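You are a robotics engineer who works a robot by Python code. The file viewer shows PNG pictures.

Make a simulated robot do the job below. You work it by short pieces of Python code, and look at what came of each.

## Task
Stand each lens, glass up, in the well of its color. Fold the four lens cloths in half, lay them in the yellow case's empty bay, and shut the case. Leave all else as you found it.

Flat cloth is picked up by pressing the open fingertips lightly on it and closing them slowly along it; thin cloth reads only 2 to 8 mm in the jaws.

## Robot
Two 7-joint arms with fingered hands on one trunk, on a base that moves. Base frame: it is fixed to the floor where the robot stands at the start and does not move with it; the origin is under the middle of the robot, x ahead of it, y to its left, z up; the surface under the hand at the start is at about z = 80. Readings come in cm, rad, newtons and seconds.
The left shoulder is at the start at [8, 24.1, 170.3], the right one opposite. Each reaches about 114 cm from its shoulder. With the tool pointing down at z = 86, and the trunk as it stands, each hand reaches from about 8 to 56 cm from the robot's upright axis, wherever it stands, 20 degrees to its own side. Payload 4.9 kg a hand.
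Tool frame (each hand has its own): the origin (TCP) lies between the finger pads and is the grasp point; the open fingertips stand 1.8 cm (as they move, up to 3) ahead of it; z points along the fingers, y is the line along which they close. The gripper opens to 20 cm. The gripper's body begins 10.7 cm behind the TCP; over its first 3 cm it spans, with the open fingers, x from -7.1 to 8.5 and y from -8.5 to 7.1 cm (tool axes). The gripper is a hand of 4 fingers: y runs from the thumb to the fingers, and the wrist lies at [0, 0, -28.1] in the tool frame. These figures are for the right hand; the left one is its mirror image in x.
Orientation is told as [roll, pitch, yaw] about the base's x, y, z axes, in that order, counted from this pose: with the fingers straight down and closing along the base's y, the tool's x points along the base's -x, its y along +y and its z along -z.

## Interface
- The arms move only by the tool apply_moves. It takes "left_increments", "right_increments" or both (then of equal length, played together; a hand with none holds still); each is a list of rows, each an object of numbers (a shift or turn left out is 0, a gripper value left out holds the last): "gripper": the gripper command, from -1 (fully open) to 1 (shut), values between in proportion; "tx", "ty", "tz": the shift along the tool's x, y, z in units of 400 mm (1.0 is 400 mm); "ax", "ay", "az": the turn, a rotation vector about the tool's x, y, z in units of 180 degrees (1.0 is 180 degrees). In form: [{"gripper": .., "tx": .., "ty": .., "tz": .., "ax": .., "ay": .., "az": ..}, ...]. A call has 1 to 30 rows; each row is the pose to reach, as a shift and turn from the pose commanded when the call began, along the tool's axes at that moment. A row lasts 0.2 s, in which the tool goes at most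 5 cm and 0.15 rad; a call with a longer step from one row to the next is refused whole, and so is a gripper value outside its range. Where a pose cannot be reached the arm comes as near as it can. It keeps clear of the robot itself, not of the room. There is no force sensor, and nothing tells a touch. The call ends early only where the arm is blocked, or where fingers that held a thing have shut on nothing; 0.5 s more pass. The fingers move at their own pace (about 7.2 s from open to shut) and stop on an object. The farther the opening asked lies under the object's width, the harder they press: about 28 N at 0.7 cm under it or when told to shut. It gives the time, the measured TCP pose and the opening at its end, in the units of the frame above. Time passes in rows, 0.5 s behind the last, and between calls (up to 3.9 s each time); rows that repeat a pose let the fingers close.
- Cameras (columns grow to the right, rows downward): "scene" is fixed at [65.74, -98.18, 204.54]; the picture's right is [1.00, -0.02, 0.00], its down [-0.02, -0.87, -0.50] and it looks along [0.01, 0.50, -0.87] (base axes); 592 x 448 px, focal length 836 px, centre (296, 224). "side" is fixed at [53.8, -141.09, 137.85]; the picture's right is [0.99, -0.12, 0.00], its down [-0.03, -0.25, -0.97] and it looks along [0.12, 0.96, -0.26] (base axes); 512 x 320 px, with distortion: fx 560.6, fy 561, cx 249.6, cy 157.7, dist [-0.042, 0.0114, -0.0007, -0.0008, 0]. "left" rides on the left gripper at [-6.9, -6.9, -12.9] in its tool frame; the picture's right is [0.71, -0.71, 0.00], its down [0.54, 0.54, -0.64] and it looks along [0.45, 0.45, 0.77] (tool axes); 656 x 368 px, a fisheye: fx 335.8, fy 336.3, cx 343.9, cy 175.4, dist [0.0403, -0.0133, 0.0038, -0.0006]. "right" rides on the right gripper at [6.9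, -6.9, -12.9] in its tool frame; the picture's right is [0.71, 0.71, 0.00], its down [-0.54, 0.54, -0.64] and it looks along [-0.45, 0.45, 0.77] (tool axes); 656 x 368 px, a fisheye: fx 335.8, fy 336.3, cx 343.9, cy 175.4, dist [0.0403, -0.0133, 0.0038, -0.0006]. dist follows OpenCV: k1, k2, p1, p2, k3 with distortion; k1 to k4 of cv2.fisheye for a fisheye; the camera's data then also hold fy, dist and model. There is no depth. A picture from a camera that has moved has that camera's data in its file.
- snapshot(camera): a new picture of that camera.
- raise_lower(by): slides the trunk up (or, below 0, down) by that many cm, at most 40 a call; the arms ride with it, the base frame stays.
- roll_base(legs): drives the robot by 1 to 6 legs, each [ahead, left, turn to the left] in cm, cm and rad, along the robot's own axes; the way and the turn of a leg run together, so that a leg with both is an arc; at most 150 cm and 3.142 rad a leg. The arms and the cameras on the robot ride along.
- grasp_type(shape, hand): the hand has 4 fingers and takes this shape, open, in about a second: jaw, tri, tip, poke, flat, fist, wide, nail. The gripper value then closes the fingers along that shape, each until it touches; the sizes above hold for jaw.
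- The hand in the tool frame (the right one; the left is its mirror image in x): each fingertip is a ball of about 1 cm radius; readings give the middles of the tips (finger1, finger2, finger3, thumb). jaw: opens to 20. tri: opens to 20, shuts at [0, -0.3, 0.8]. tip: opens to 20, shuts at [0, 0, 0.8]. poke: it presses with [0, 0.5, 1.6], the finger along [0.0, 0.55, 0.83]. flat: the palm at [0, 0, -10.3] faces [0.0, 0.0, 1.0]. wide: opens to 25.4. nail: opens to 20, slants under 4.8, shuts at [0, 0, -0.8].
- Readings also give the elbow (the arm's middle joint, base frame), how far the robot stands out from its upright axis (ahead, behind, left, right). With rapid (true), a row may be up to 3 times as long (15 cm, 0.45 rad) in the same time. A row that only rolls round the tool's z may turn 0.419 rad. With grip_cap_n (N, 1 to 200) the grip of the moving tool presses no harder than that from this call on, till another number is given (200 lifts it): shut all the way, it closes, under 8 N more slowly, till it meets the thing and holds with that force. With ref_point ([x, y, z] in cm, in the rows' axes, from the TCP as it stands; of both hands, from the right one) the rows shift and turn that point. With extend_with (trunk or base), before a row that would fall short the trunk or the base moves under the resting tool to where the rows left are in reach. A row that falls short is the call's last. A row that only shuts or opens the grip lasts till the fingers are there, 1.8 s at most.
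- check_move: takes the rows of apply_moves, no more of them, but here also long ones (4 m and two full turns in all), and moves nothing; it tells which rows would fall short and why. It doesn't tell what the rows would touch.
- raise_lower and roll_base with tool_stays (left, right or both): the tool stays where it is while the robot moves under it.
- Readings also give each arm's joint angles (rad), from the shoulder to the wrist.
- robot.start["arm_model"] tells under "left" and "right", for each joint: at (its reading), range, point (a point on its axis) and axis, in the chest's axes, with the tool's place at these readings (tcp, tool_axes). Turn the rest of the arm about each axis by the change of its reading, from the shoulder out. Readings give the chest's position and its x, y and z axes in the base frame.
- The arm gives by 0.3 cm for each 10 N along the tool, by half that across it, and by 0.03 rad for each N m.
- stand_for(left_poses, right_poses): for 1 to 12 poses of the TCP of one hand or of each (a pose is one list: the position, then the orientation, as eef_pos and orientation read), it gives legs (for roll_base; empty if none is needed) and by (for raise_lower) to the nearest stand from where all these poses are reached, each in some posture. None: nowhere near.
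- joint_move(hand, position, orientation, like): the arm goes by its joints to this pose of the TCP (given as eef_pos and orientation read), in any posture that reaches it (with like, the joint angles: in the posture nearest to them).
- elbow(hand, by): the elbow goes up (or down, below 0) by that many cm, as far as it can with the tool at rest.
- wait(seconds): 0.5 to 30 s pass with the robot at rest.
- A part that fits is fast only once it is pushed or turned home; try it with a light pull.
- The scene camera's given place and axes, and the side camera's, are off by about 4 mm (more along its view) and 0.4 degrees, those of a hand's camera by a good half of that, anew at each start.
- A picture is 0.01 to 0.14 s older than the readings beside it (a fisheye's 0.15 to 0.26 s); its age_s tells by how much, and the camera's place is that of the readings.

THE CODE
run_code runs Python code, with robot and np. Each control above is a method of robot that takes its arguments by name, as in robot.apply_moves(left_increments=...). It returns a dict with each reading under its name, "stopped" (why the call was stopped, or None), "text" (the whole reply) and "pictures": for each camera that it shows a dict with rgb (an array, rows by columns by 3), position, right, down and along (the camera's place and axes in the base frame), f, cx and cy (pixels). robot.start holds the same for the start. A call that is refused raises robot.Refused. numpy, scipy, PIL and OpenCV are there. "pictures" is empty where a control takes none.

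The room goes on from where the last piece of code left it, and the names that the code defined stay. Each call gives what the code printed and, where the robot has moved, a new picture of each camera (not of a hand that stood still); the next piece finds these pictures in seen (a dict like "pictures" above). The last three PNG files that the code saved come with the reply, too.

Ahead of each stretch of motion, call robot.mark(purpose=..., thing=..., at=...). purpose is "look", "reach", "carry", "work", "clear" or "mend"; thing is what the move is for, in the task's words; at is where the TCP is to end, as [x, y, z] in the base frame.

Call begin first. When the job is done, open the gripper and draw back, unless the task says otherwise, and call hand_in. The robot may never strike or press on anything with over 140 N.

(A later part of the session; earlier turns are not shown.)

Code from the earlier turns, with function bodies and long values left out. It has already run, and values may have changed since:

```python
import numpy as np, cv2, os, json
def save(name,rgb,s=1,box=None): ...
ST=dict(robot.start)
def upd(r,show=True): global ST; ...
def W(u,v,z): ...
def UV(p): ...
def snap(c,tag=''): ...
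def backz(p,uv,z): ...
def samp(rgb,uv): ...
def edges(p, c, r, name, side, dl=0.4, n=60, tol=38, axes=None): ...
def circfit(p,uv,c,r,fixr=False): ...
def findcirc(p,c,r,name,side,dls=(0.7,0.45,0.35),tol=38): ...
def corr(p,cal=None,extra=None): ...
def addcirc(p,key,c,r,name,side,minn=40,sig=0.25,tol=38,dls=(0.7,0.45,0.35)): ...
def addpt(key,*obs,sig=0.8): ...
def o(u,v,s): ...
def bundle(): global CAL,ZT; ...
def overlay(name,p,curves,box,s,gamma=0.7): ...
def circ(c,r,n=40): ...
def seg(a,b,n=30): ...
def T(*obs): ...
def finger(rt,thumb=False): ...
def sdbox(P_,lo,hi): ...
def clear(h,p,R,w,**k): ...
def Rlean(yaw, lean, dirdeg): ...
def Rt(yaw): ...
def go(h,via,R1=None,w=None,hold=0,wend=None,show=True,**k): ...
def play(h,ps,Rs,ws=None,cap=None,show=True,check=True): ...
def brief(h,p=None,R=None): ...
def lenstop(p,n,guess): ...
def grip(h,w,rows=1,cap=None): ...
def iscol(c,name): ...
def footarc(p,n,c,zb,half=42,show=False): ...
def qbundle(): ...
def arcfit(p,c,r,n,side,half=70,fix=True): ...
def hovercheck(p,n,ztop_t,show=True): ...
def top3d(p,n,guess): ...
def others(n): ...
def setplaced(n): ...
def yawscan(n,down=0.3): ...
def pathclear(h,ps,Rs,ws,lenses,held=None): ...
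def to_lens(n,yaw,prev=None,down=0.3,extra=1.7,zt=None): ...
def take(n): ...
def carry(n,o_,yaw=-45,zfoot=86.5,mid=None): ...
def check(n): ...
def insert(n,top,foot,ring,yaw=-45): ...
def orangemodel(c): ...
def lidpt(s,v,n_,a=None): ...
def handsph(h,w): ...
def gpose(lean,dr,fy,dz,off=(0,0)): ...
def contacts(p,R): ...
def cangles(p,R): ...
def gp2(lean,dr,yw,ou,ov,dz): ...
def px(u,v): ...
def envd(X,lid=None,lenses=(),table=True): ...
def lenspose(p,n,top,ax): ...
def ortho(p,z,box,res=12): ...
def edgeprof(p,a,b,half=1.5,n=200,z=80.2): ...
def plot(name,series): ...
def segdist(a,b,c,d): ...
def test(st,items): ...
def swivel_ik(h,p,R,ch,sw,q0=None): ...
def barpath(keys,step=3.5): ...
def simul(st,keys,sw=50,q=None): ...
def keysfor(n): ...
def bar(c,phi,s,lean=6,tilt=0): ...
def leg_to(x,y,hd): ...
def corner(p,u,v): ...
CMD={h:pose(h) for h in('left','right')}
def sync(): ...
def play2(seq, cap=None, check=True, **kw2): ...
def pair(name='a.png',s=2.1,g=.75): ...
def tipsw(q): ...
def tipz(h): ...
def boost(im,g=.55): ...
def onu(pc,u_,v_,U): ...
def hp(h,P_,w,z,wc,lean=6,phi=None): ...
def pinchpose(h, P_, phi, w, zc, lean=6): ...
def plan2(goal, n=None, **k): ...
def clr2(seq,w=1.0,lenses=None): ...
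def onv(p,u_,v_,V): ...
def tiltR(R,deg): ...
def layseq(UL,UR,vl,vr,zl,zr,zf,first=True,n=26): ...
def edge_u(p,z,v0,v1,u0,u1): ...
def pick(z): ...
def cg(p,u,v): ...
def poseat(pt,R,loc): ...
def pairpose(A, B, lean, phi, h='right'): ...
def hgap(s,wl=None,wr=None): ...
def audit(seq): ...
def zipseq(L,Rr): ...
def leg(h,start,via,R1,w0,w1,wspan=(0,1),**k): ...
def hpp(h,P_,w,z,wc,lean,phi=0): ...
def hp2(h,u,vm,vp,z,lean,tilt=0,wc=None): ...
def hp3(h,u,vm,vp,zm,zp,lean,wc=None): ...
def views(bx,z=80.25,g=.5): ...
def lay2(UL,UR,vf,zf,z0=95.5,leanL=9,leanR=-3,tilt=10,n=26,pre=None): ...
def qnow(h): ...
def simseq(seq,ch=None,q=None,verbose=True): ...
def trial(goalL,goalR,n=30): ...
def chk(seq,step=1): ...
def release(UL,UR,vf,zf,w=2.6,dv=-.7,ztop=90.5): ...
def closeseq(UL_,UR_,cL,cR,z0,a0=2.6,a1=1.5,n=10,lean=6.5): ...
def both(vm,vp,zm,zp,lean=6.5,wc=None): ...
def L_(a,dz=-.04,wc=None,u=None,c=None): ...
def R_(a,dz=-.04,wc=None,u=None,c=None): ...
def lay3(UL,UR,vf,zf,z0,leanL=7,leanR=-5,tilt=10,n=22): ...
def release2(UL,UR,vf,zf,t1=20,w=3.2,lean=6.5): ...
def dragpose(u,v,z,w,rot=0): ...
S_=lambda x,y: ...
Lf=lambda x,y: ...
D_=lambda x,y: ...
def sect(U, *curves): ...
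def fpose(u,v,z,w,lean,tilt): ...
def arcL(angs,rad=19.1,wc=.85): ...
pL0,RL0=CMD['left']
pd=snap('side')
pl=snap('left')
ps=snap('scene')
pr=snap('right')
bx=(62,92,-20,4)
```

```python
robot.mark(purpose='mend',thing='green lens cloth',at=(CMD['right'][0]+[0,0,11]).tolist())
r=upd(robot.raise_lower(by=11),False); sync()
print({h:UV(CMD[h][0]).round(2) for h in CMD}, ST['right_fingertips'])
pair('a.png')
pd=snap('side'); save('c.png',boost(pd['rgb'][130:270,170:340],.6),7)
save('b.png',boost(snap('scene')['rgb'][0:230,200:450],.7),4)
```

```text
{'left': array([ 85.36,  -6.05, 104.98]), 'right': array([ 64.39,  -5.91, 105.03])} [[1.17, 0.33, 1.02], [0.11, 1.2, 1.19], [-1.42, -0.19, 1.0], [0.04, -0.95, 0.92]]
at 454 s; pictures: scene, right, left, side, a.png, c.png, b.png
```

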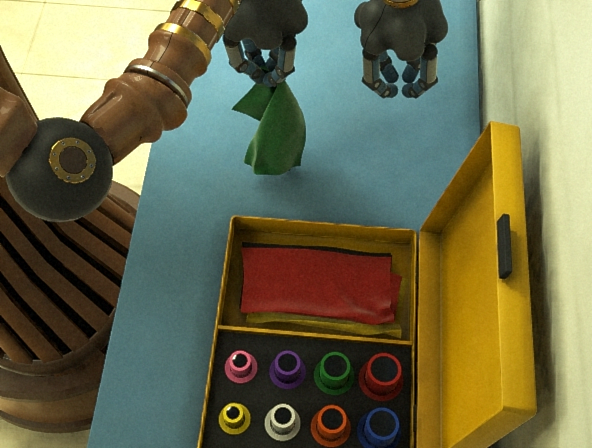

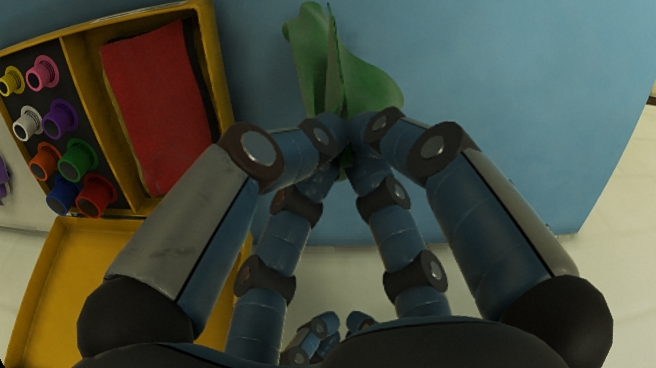

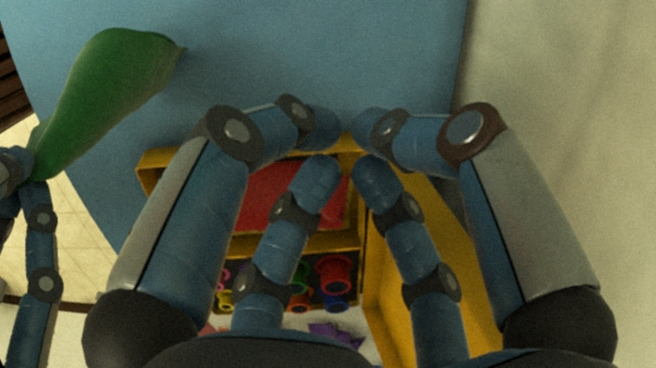

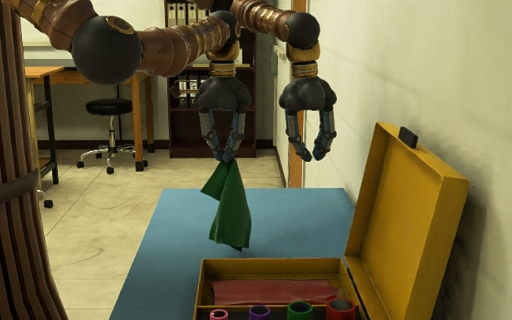

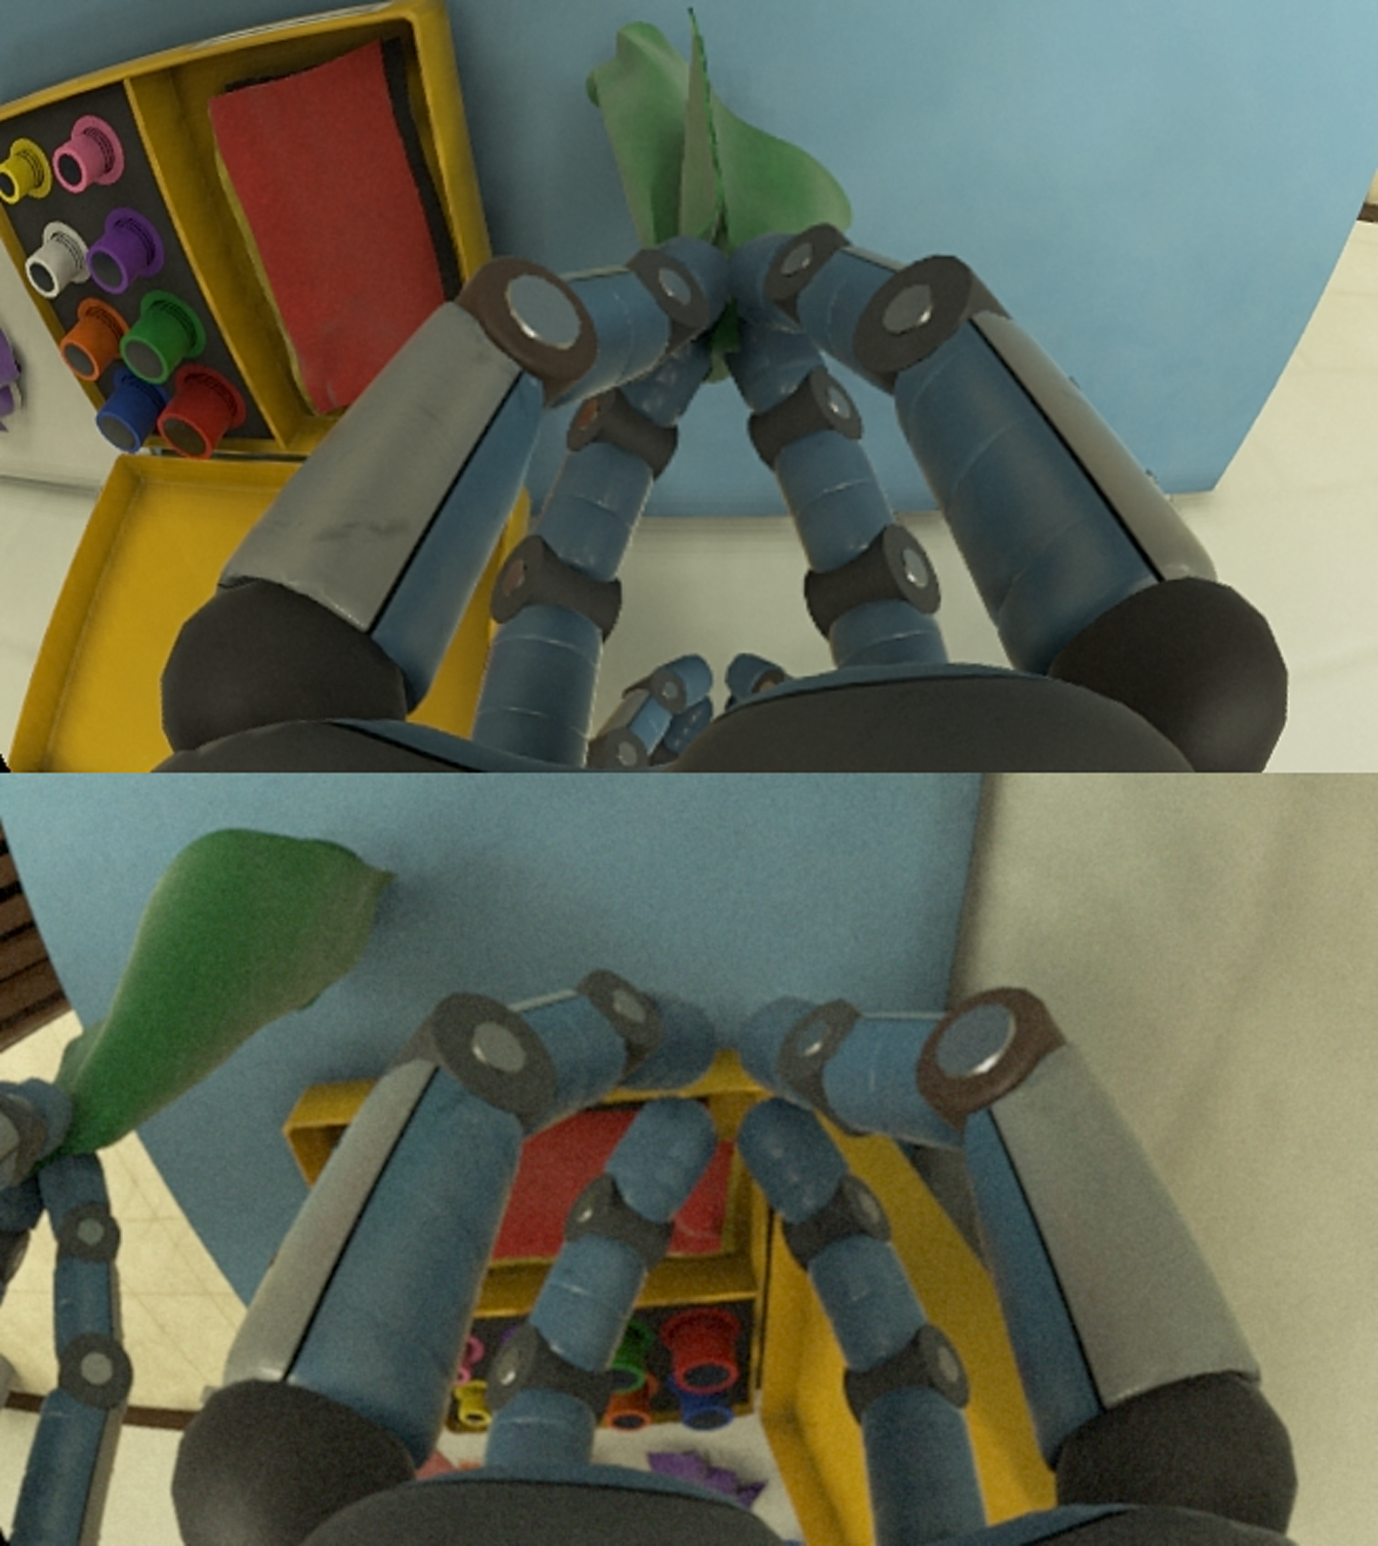

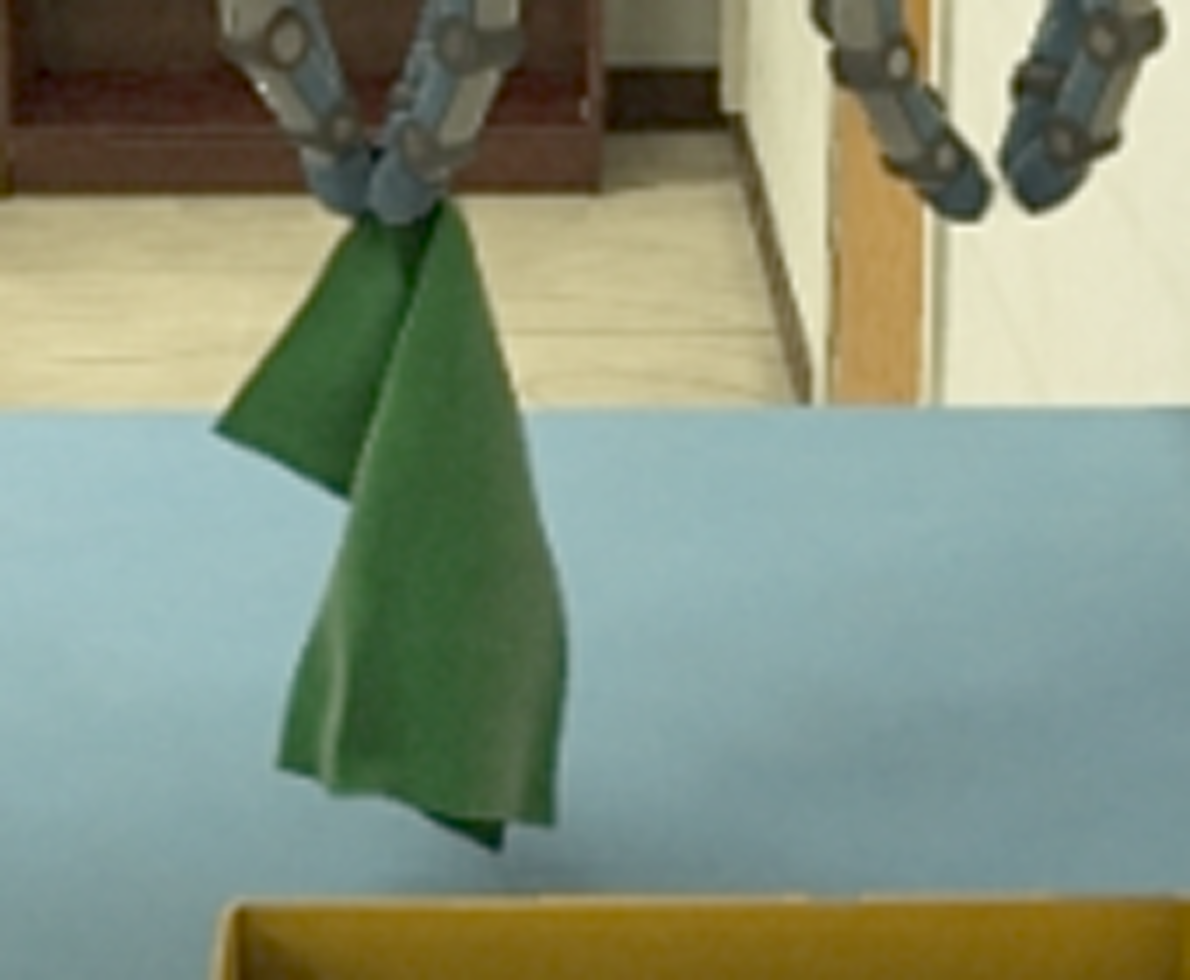

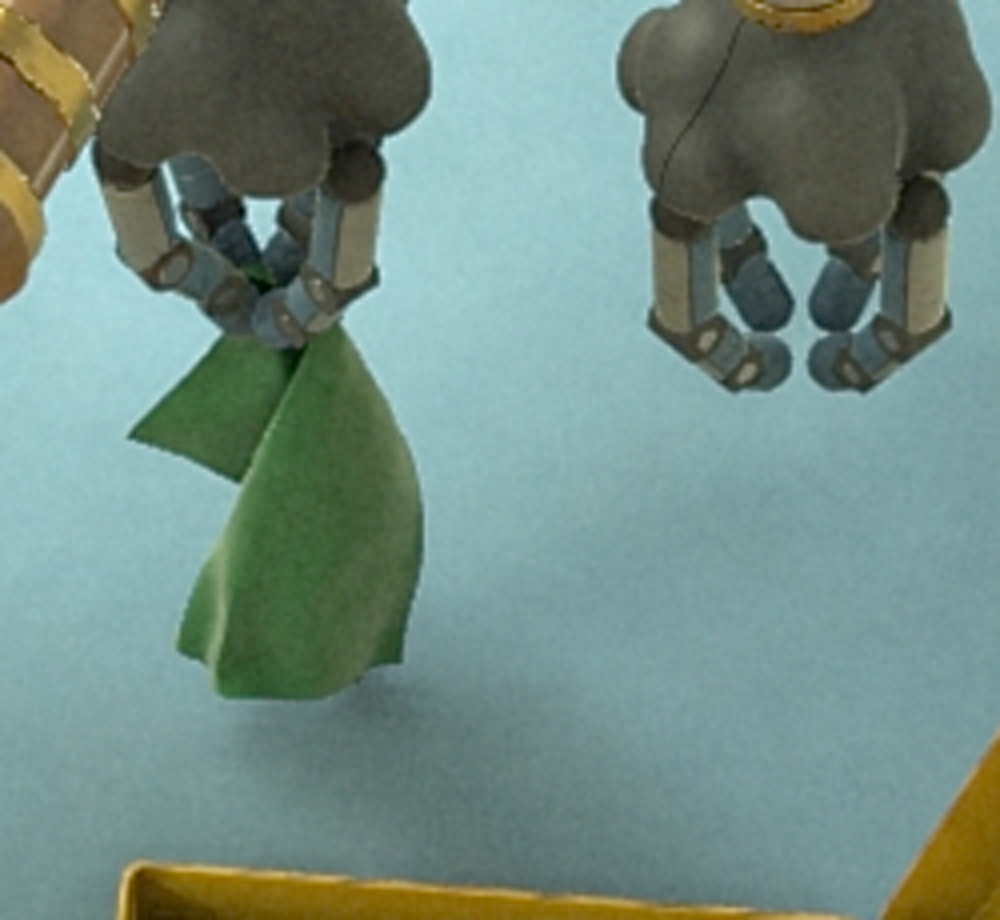

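```python
print(np.round(ST['right_joint angles'],2),np.round(ST['left_joint angles'],2))
print([ (j['range']) for j in robot.start['arm_model']['right']['joints']] if 'joints' in robot.start['arm_model']['right'] else robot.start['arm_model']['right'])
RH=Rlean(-130,60,275)
pH=W(75,-7,106.5)
Rr=leg('right',CMD['right'],[pH],RH,0,0,n=18)
L=leg('left',CMD['left'],[W(85,16,103)],CMD['left'][1],1.6,4,n=11)
seq=zipseq(L,Rr); audit(seq); simseq(seq); chk(seq,1)
```

```text
[ 0.08  0.96 -1.52  1.69  0.96 -1.68  0.44] [ 0.9   1.18 -1.75  1.74  1.03 -1.43 -1.11]
{'at': [-1.17897, -0.89448, 1.14022, 2.24589, 0.79482, -1.70815, -1.19084], 'range': [[-1.8675, 1.8675], [-1.15192, 2.16421], [-2.56563, 2.56563], [0.03491, 2.56563], [-2.86234, 2.86234], [-2.00713, 2.00713], [-3.00197, 3.00197]], 'point': [[7.58, -23.52, 11.14], [7.61, -23.55, 0.11], [3.63, -33.25, -8.27], [-1.75, -56.31, -29.15], [11.87, -54.06, -30.18], [37.68, -43.72, -26.31], [37.7, -43.75, -33.31]], 'axis': [[0.0023, -0.0032, -1.0], [0.9242, -0.3818, 0.0033], [-0.2964, -0.7228, -0.6243], [0.1669, -0.6828, 0.7113], [0.9193, 0.3685, 0.138], [0.3712, -0.9285, 0.0062], [0.0034, -0.0053, -1.0]], 'slides': [False, False, False, False, False, False, False], 'tcp': [37.77, -43.86, -54.38], 'tool_axes': [[-1.0, -0.0004, -0.0034], [-0.0004, 1.0, -0.0053], [0.0034, -0.0053, -1.0]]}
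left (9, None, None) | right (9, None, None) | hands 4.7 3 rows 18 step 2.52 0.122
err {'left': np.float64(0.0), 'right': np.float64(0.0)} gap 15.9 lim {'left': np.float64(0.55), 'right': np.float64(0.34)}
   left [ 1.32  1.23 -1.87  1.81  1.06 -1.31 -1.41] elbow [ 54.  46. 140.] shoulder [ 28.  13. 157.]
   right [ 0.21  0.61 -0.97  1.26  1.52 -1.37  0.97] elbow [ 38. -44. 122.] shoulder [ 12. -32. 157.]
at 454 s; pictures: scene, side
```

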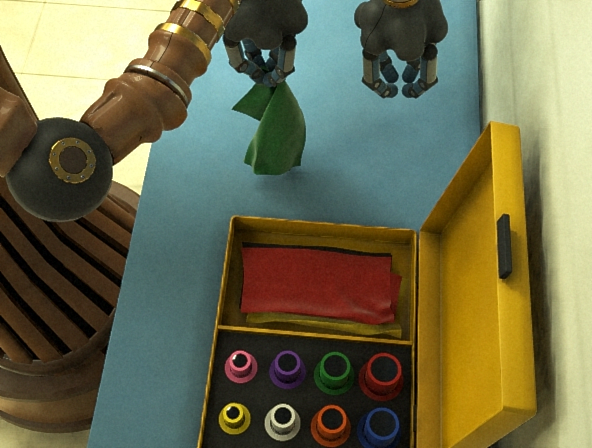

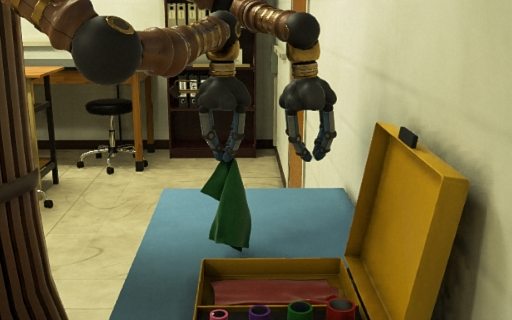

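```python
print(chk(seq,1)[:200])
robot.mark(purpose='mend',thing='green lens cloth',at=pH.tolist())
r=play2(seq)
pair('a.png')
pd=snap('side'); save('c.png',boost(pd['rgb'][120:270,190:360],.6),7)
save('b.png',boost(snap('scene')['rgb'][0:230,220:470],.7),4)
```

```text
every row is in reach
left fingertips at the last pose, as now bent (base frame): [[85.2, 8.0, 102.0], [84.9, 5.5, 102.1], [87.5, 5.2, 102.4], [87.7, 7.7, 102.4]]
right fingertips at the last pose, as
left t=457.6 uv=[ 85.01  16.01 103.04] rpy=[ -4.6   4.5 128.7] w=4.02 err=[0.01 0.01 0.04] rot=[0. 0. 0.] chest z 156.93
     [[-2.96, 0.05, 0.85], [0.04, 3.0, 0.8], [3.04, 0.05, 0.79], [0.04, -2.88, 0.77]]
right t=457.6 uv=[ 75.03  -7.05 106.63] rpy=[ -50.6   38.2 -154.7] w=0.0 err=[ 0.03 -0.05  0.13] rot=[ 0.1 -0.5 -0.1] chest z 156.93
     [[1.31, 0.17, 1.13], [0.11, 1.2, 1.19], [-1.42, -0.19, 1.0], [0.04, -0.95, 0.92]]
at 458 s; pictures: scene, right, left, side, a.png, c.png, b.png
```

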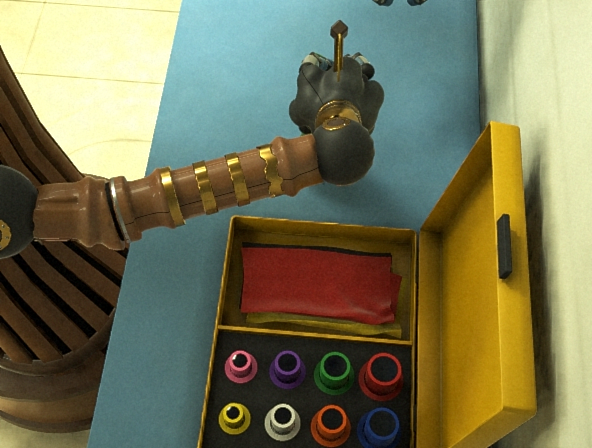

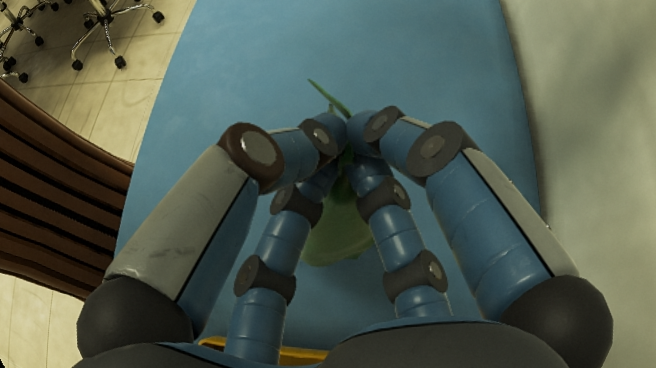

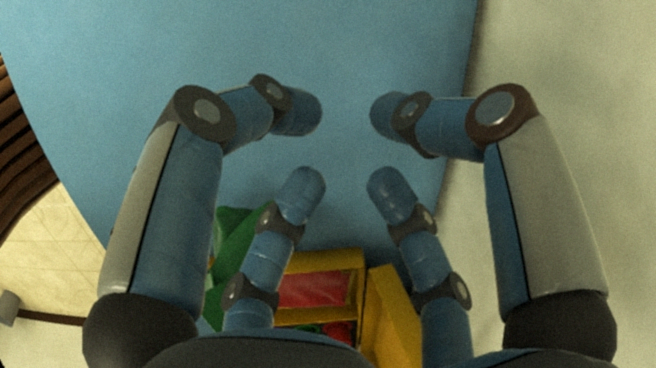

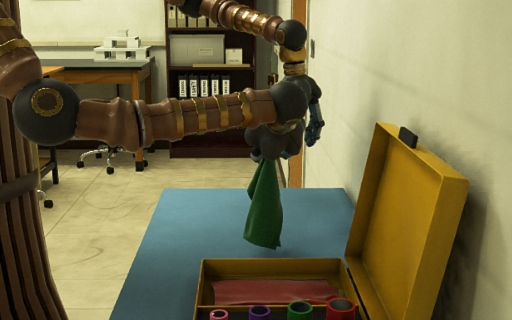

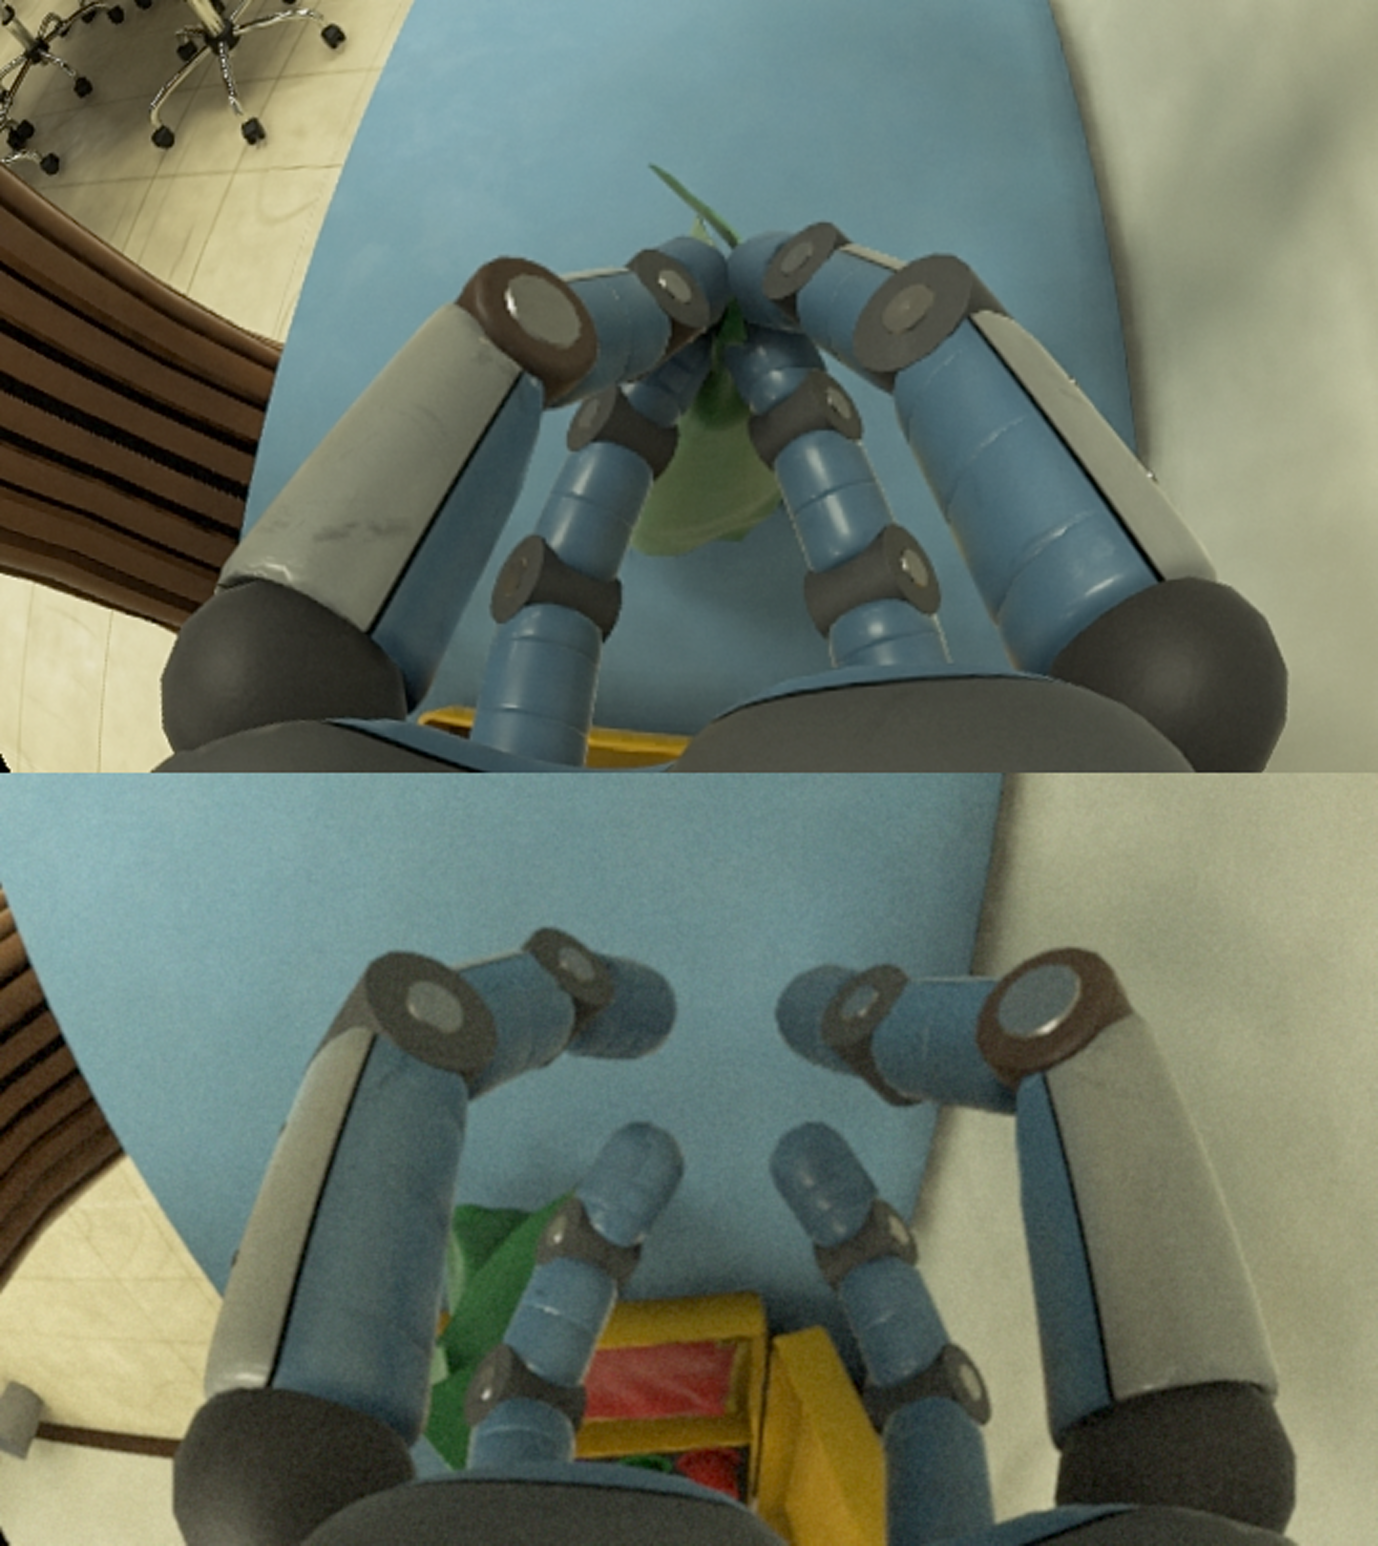

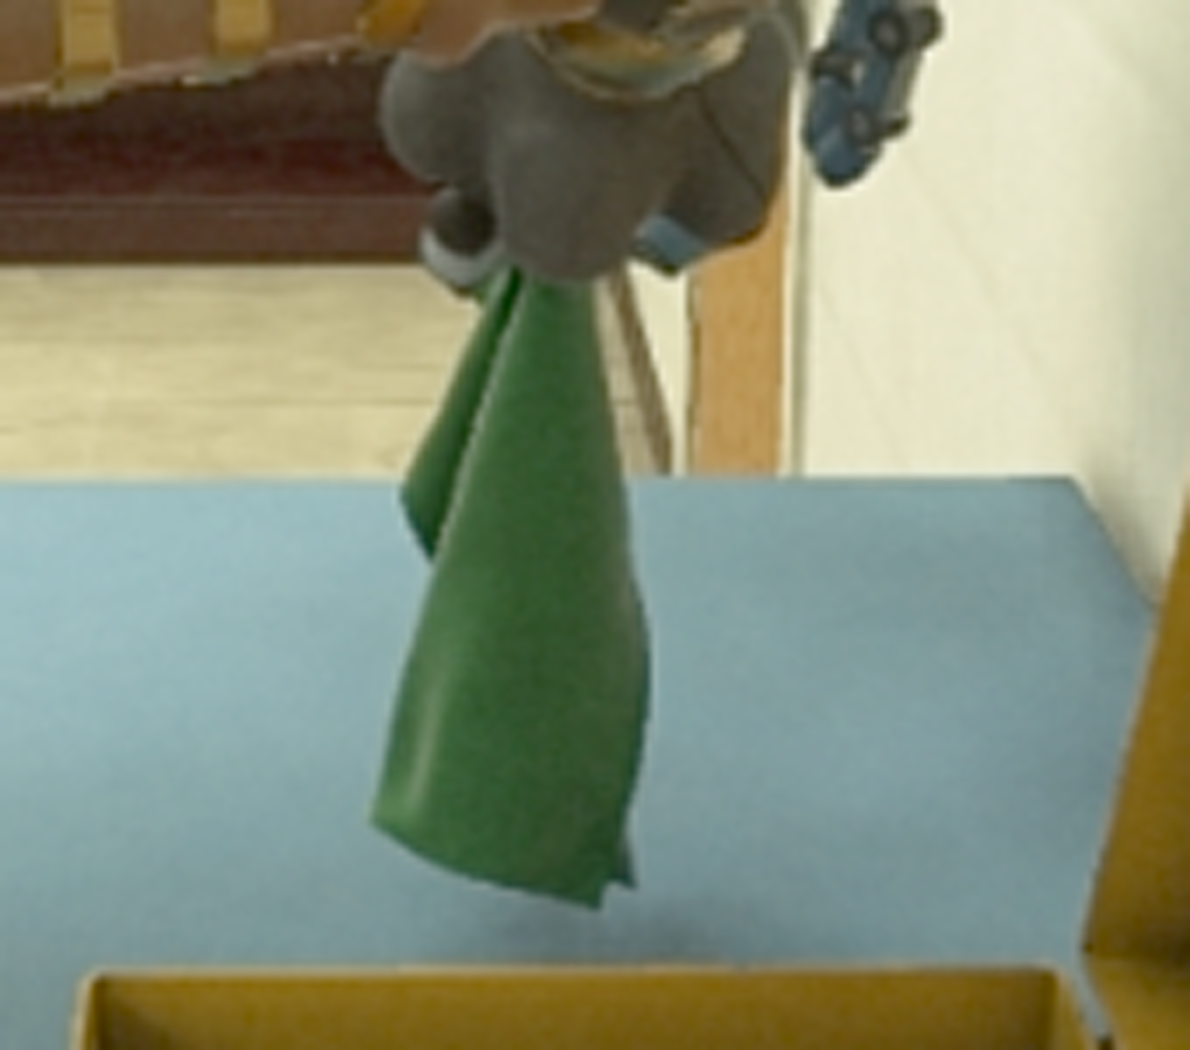

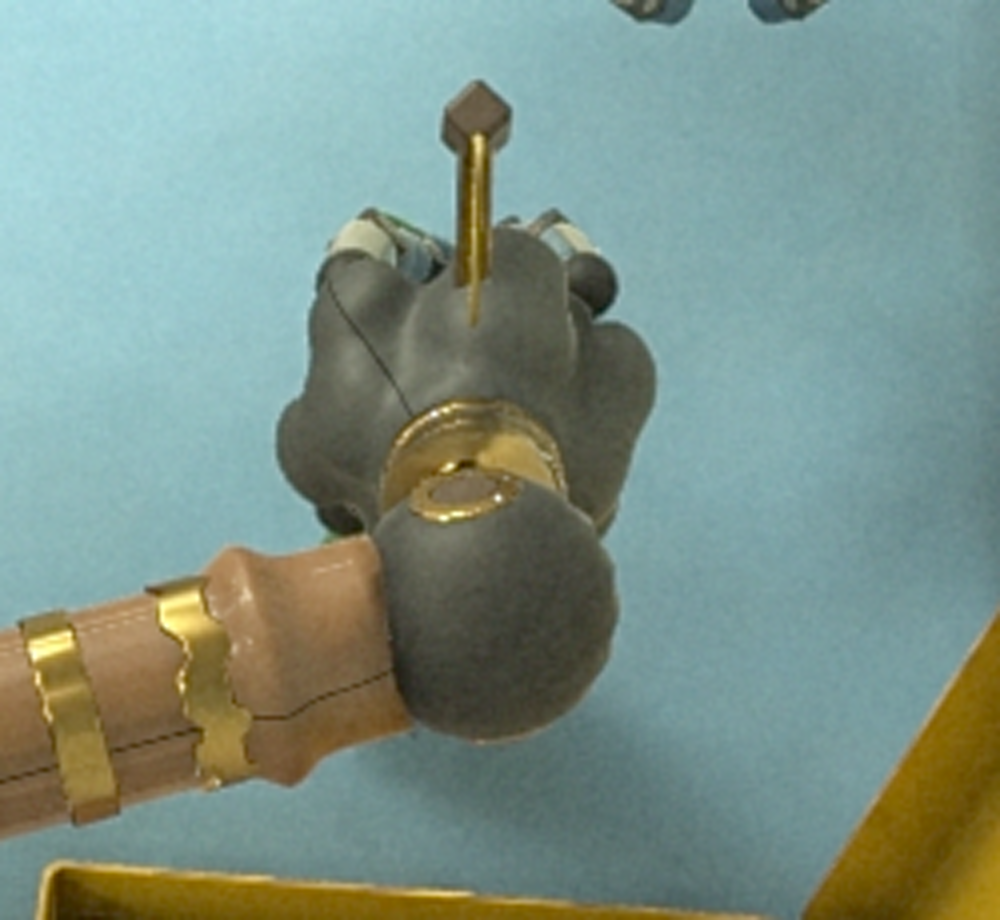

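```python
RF=tiltR(Rlean(-45,-12,180),42)
A_=leg('right',CMD['right'],[W(78,5,105.6)],RH,0,0,n=9)
B_=leg('right',A_[-1],[W(75.5,3.7,102.2),W(69.5,.7,97.6),W(62,-3,92),W(54.5,-6.8,86.6)],RF,0,0,n=20,blend=4,rspan=(.05,1))
RLs=CMD['left'][1]
L1=leg('left',CMD['left'],[W(86,24,103)],RLs,4,4,n=7)
L2=leg('left',L1[-1],[W(80,14,100),W(76.5,5,95)],RLs,4,5,n=13,blend=5)
L=L1+[L1[-1]]*9+L2
seq=zipseq(L,A_+B_); audit(seq); simseq(seq); print(chk(seq,1)[:100])
for s in seq[8::4]: print(UV(s['right'][0]).round(1),UV(s['left'][0]).round(1),round(hgap(s),1))
```

```text
left (9, None, None) | right (4.39, 'table', 28) | hands 11.0 8 rows 29 step 2.2 0.1
err {'left': np.float64(0.0), 'right': np.float64(0.0)} gap 32.0 lim {'left': np.float64(0.45), 'right': np.float64(0.56)}
   left [ 1.24  1.05 -2.    1.89  0.82 -1.34 -1.17] elbow [ 54.  41. 133.] shoulder [ 28.  13. 157.]
   right [ 0.64  0.26 -1.41  1.45  1.02 -1.45 -0.54] elbow [ 22. -40. 114.] shoulder [ 12. -32. 157.]
every row is in reach
left fingertips at the last pose, as now bent (base frame): [[74.8, -1.0, 94.0
[ 78.    5.  105.6] [ 86.  24. 103.] 11.0
[ 75.4   3.7 102.5] [ 86.  24. 103.] 13.1
[69.7  0.8 97.8] [ 85.7  23.5 102.9] 18.1
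[63.6 -2.2 93.2] [ 82.   17.3 101. ] 17.6
[57.7 -5.2 88.9] [78.4  9.9 97.7] 14.3
[54.5 -6.8 86.6] [76.5  5.  95. ] 12.3
at 458 s; pictures: scene, side
```

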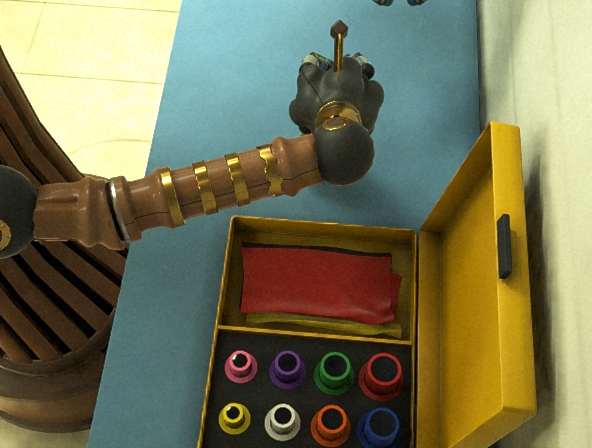

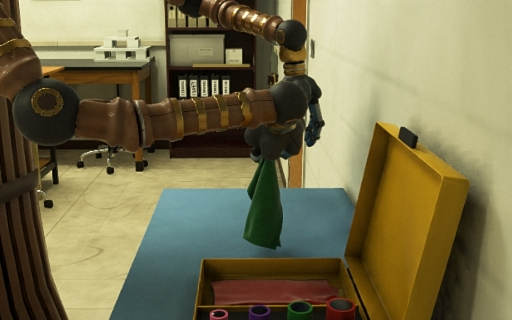

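```python
robot.mark(purpose='mend',thing='green lens cloth',at=seq[-1]['right'][0].tolist())
r=play2(seq)
bx=(48,86,-18,16); views(bx,z=80.5,g=.6)
pd=snap('side'); save('c.png',boost(pd['rgb'][165:270,150:320],.6),7)
```

```text
left t=464.5 uv=[76.48  5.02 95.01] rpy=[ -4.7   4.5 128.7] w=4.94 err=[-0.02  0.02  0.01] rot=[ 0.1 -0.1  0. ] chest z 156.96
     [[-3.39, -0.06, 0.79], [-0.01, 3.38, 0.85], [3.39, -0.06, 0.85], [0.02, -3.41, 0.77]]
right t=464.5 uv=[54.64 -6.75 86.66] rpy=[ 26.8  35.5 -38.2] w=0.0 err=[0.14 0.05 0.06] rot=[ 0.1 -0.2 -0.3] chest z 156.96
     [[1.19, 0.17, 1.11], [0.11, 1.2, 1.19], [-1.42, -0.19, 1.0], [0.04, -0.95, 0.92]]
at 465 s; pictures: scene, right, left, side, a.png, b.png, c.png
```

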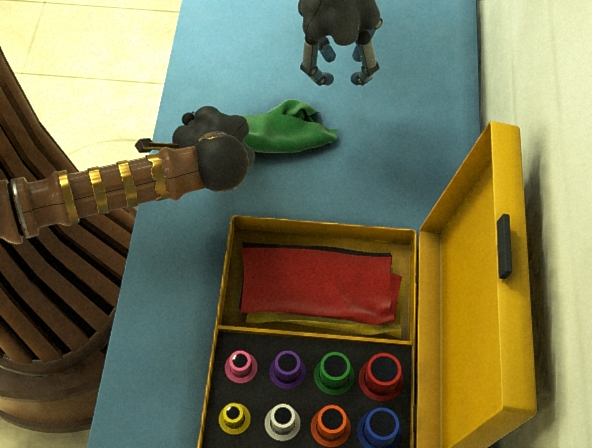

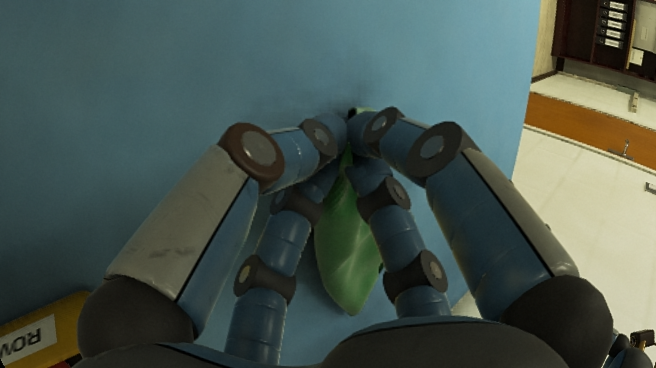

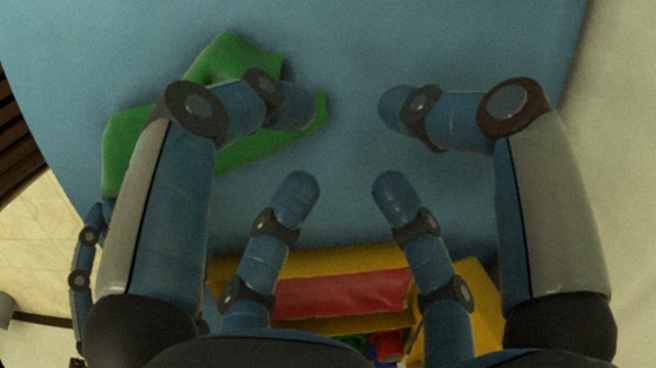

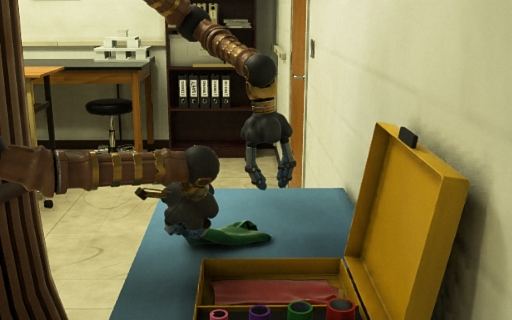

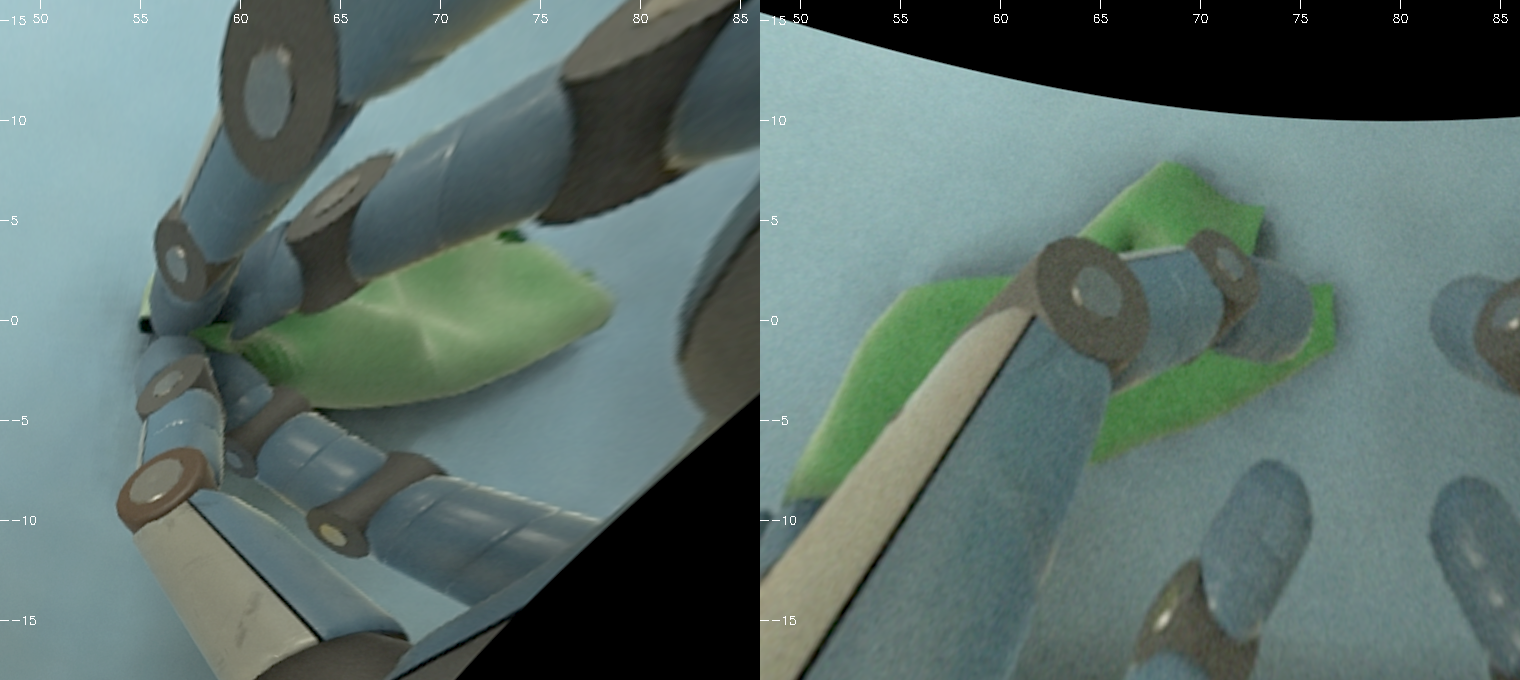

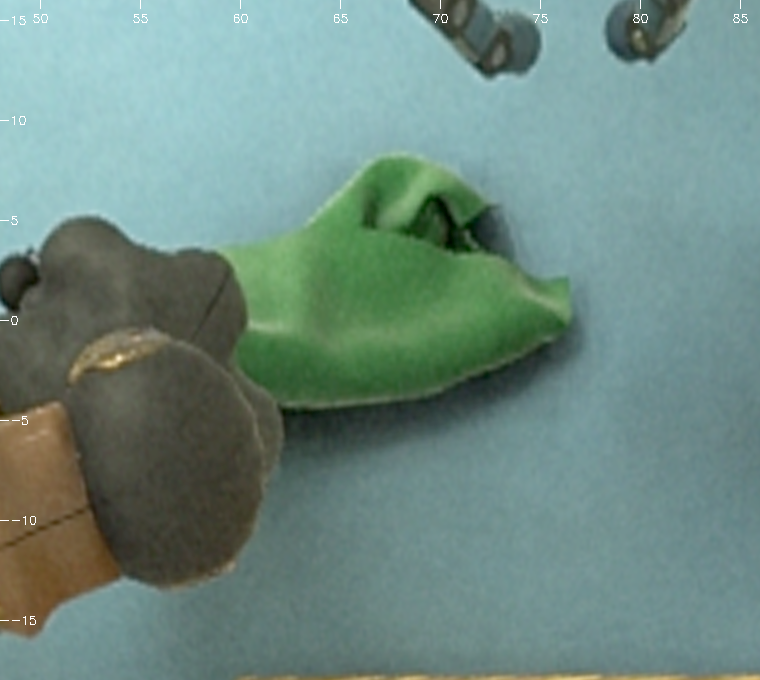

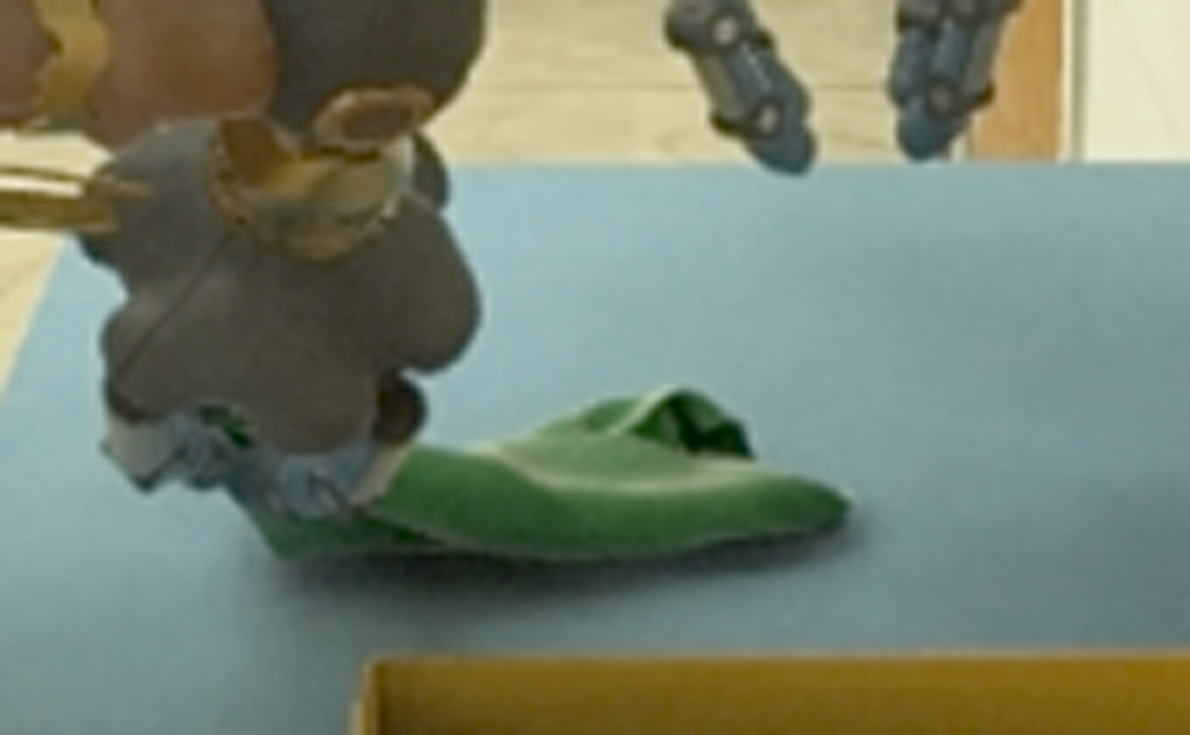

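```python
ps,pl,pd,pr=snap('scene'),snap('left'),snap('side'),snap('right')
save('a.png',boost(ps['rgb'],.6),12,(240,85,350,165))
save('b.png',boost(pl['rgb'],.5),5.2,(90,15,350,215))
save('c.png',boost(pr['rgb'],.55),6,(290,95,410,330))
```

```text
at 465 s; pictures: a.png, b.png, c.png
```

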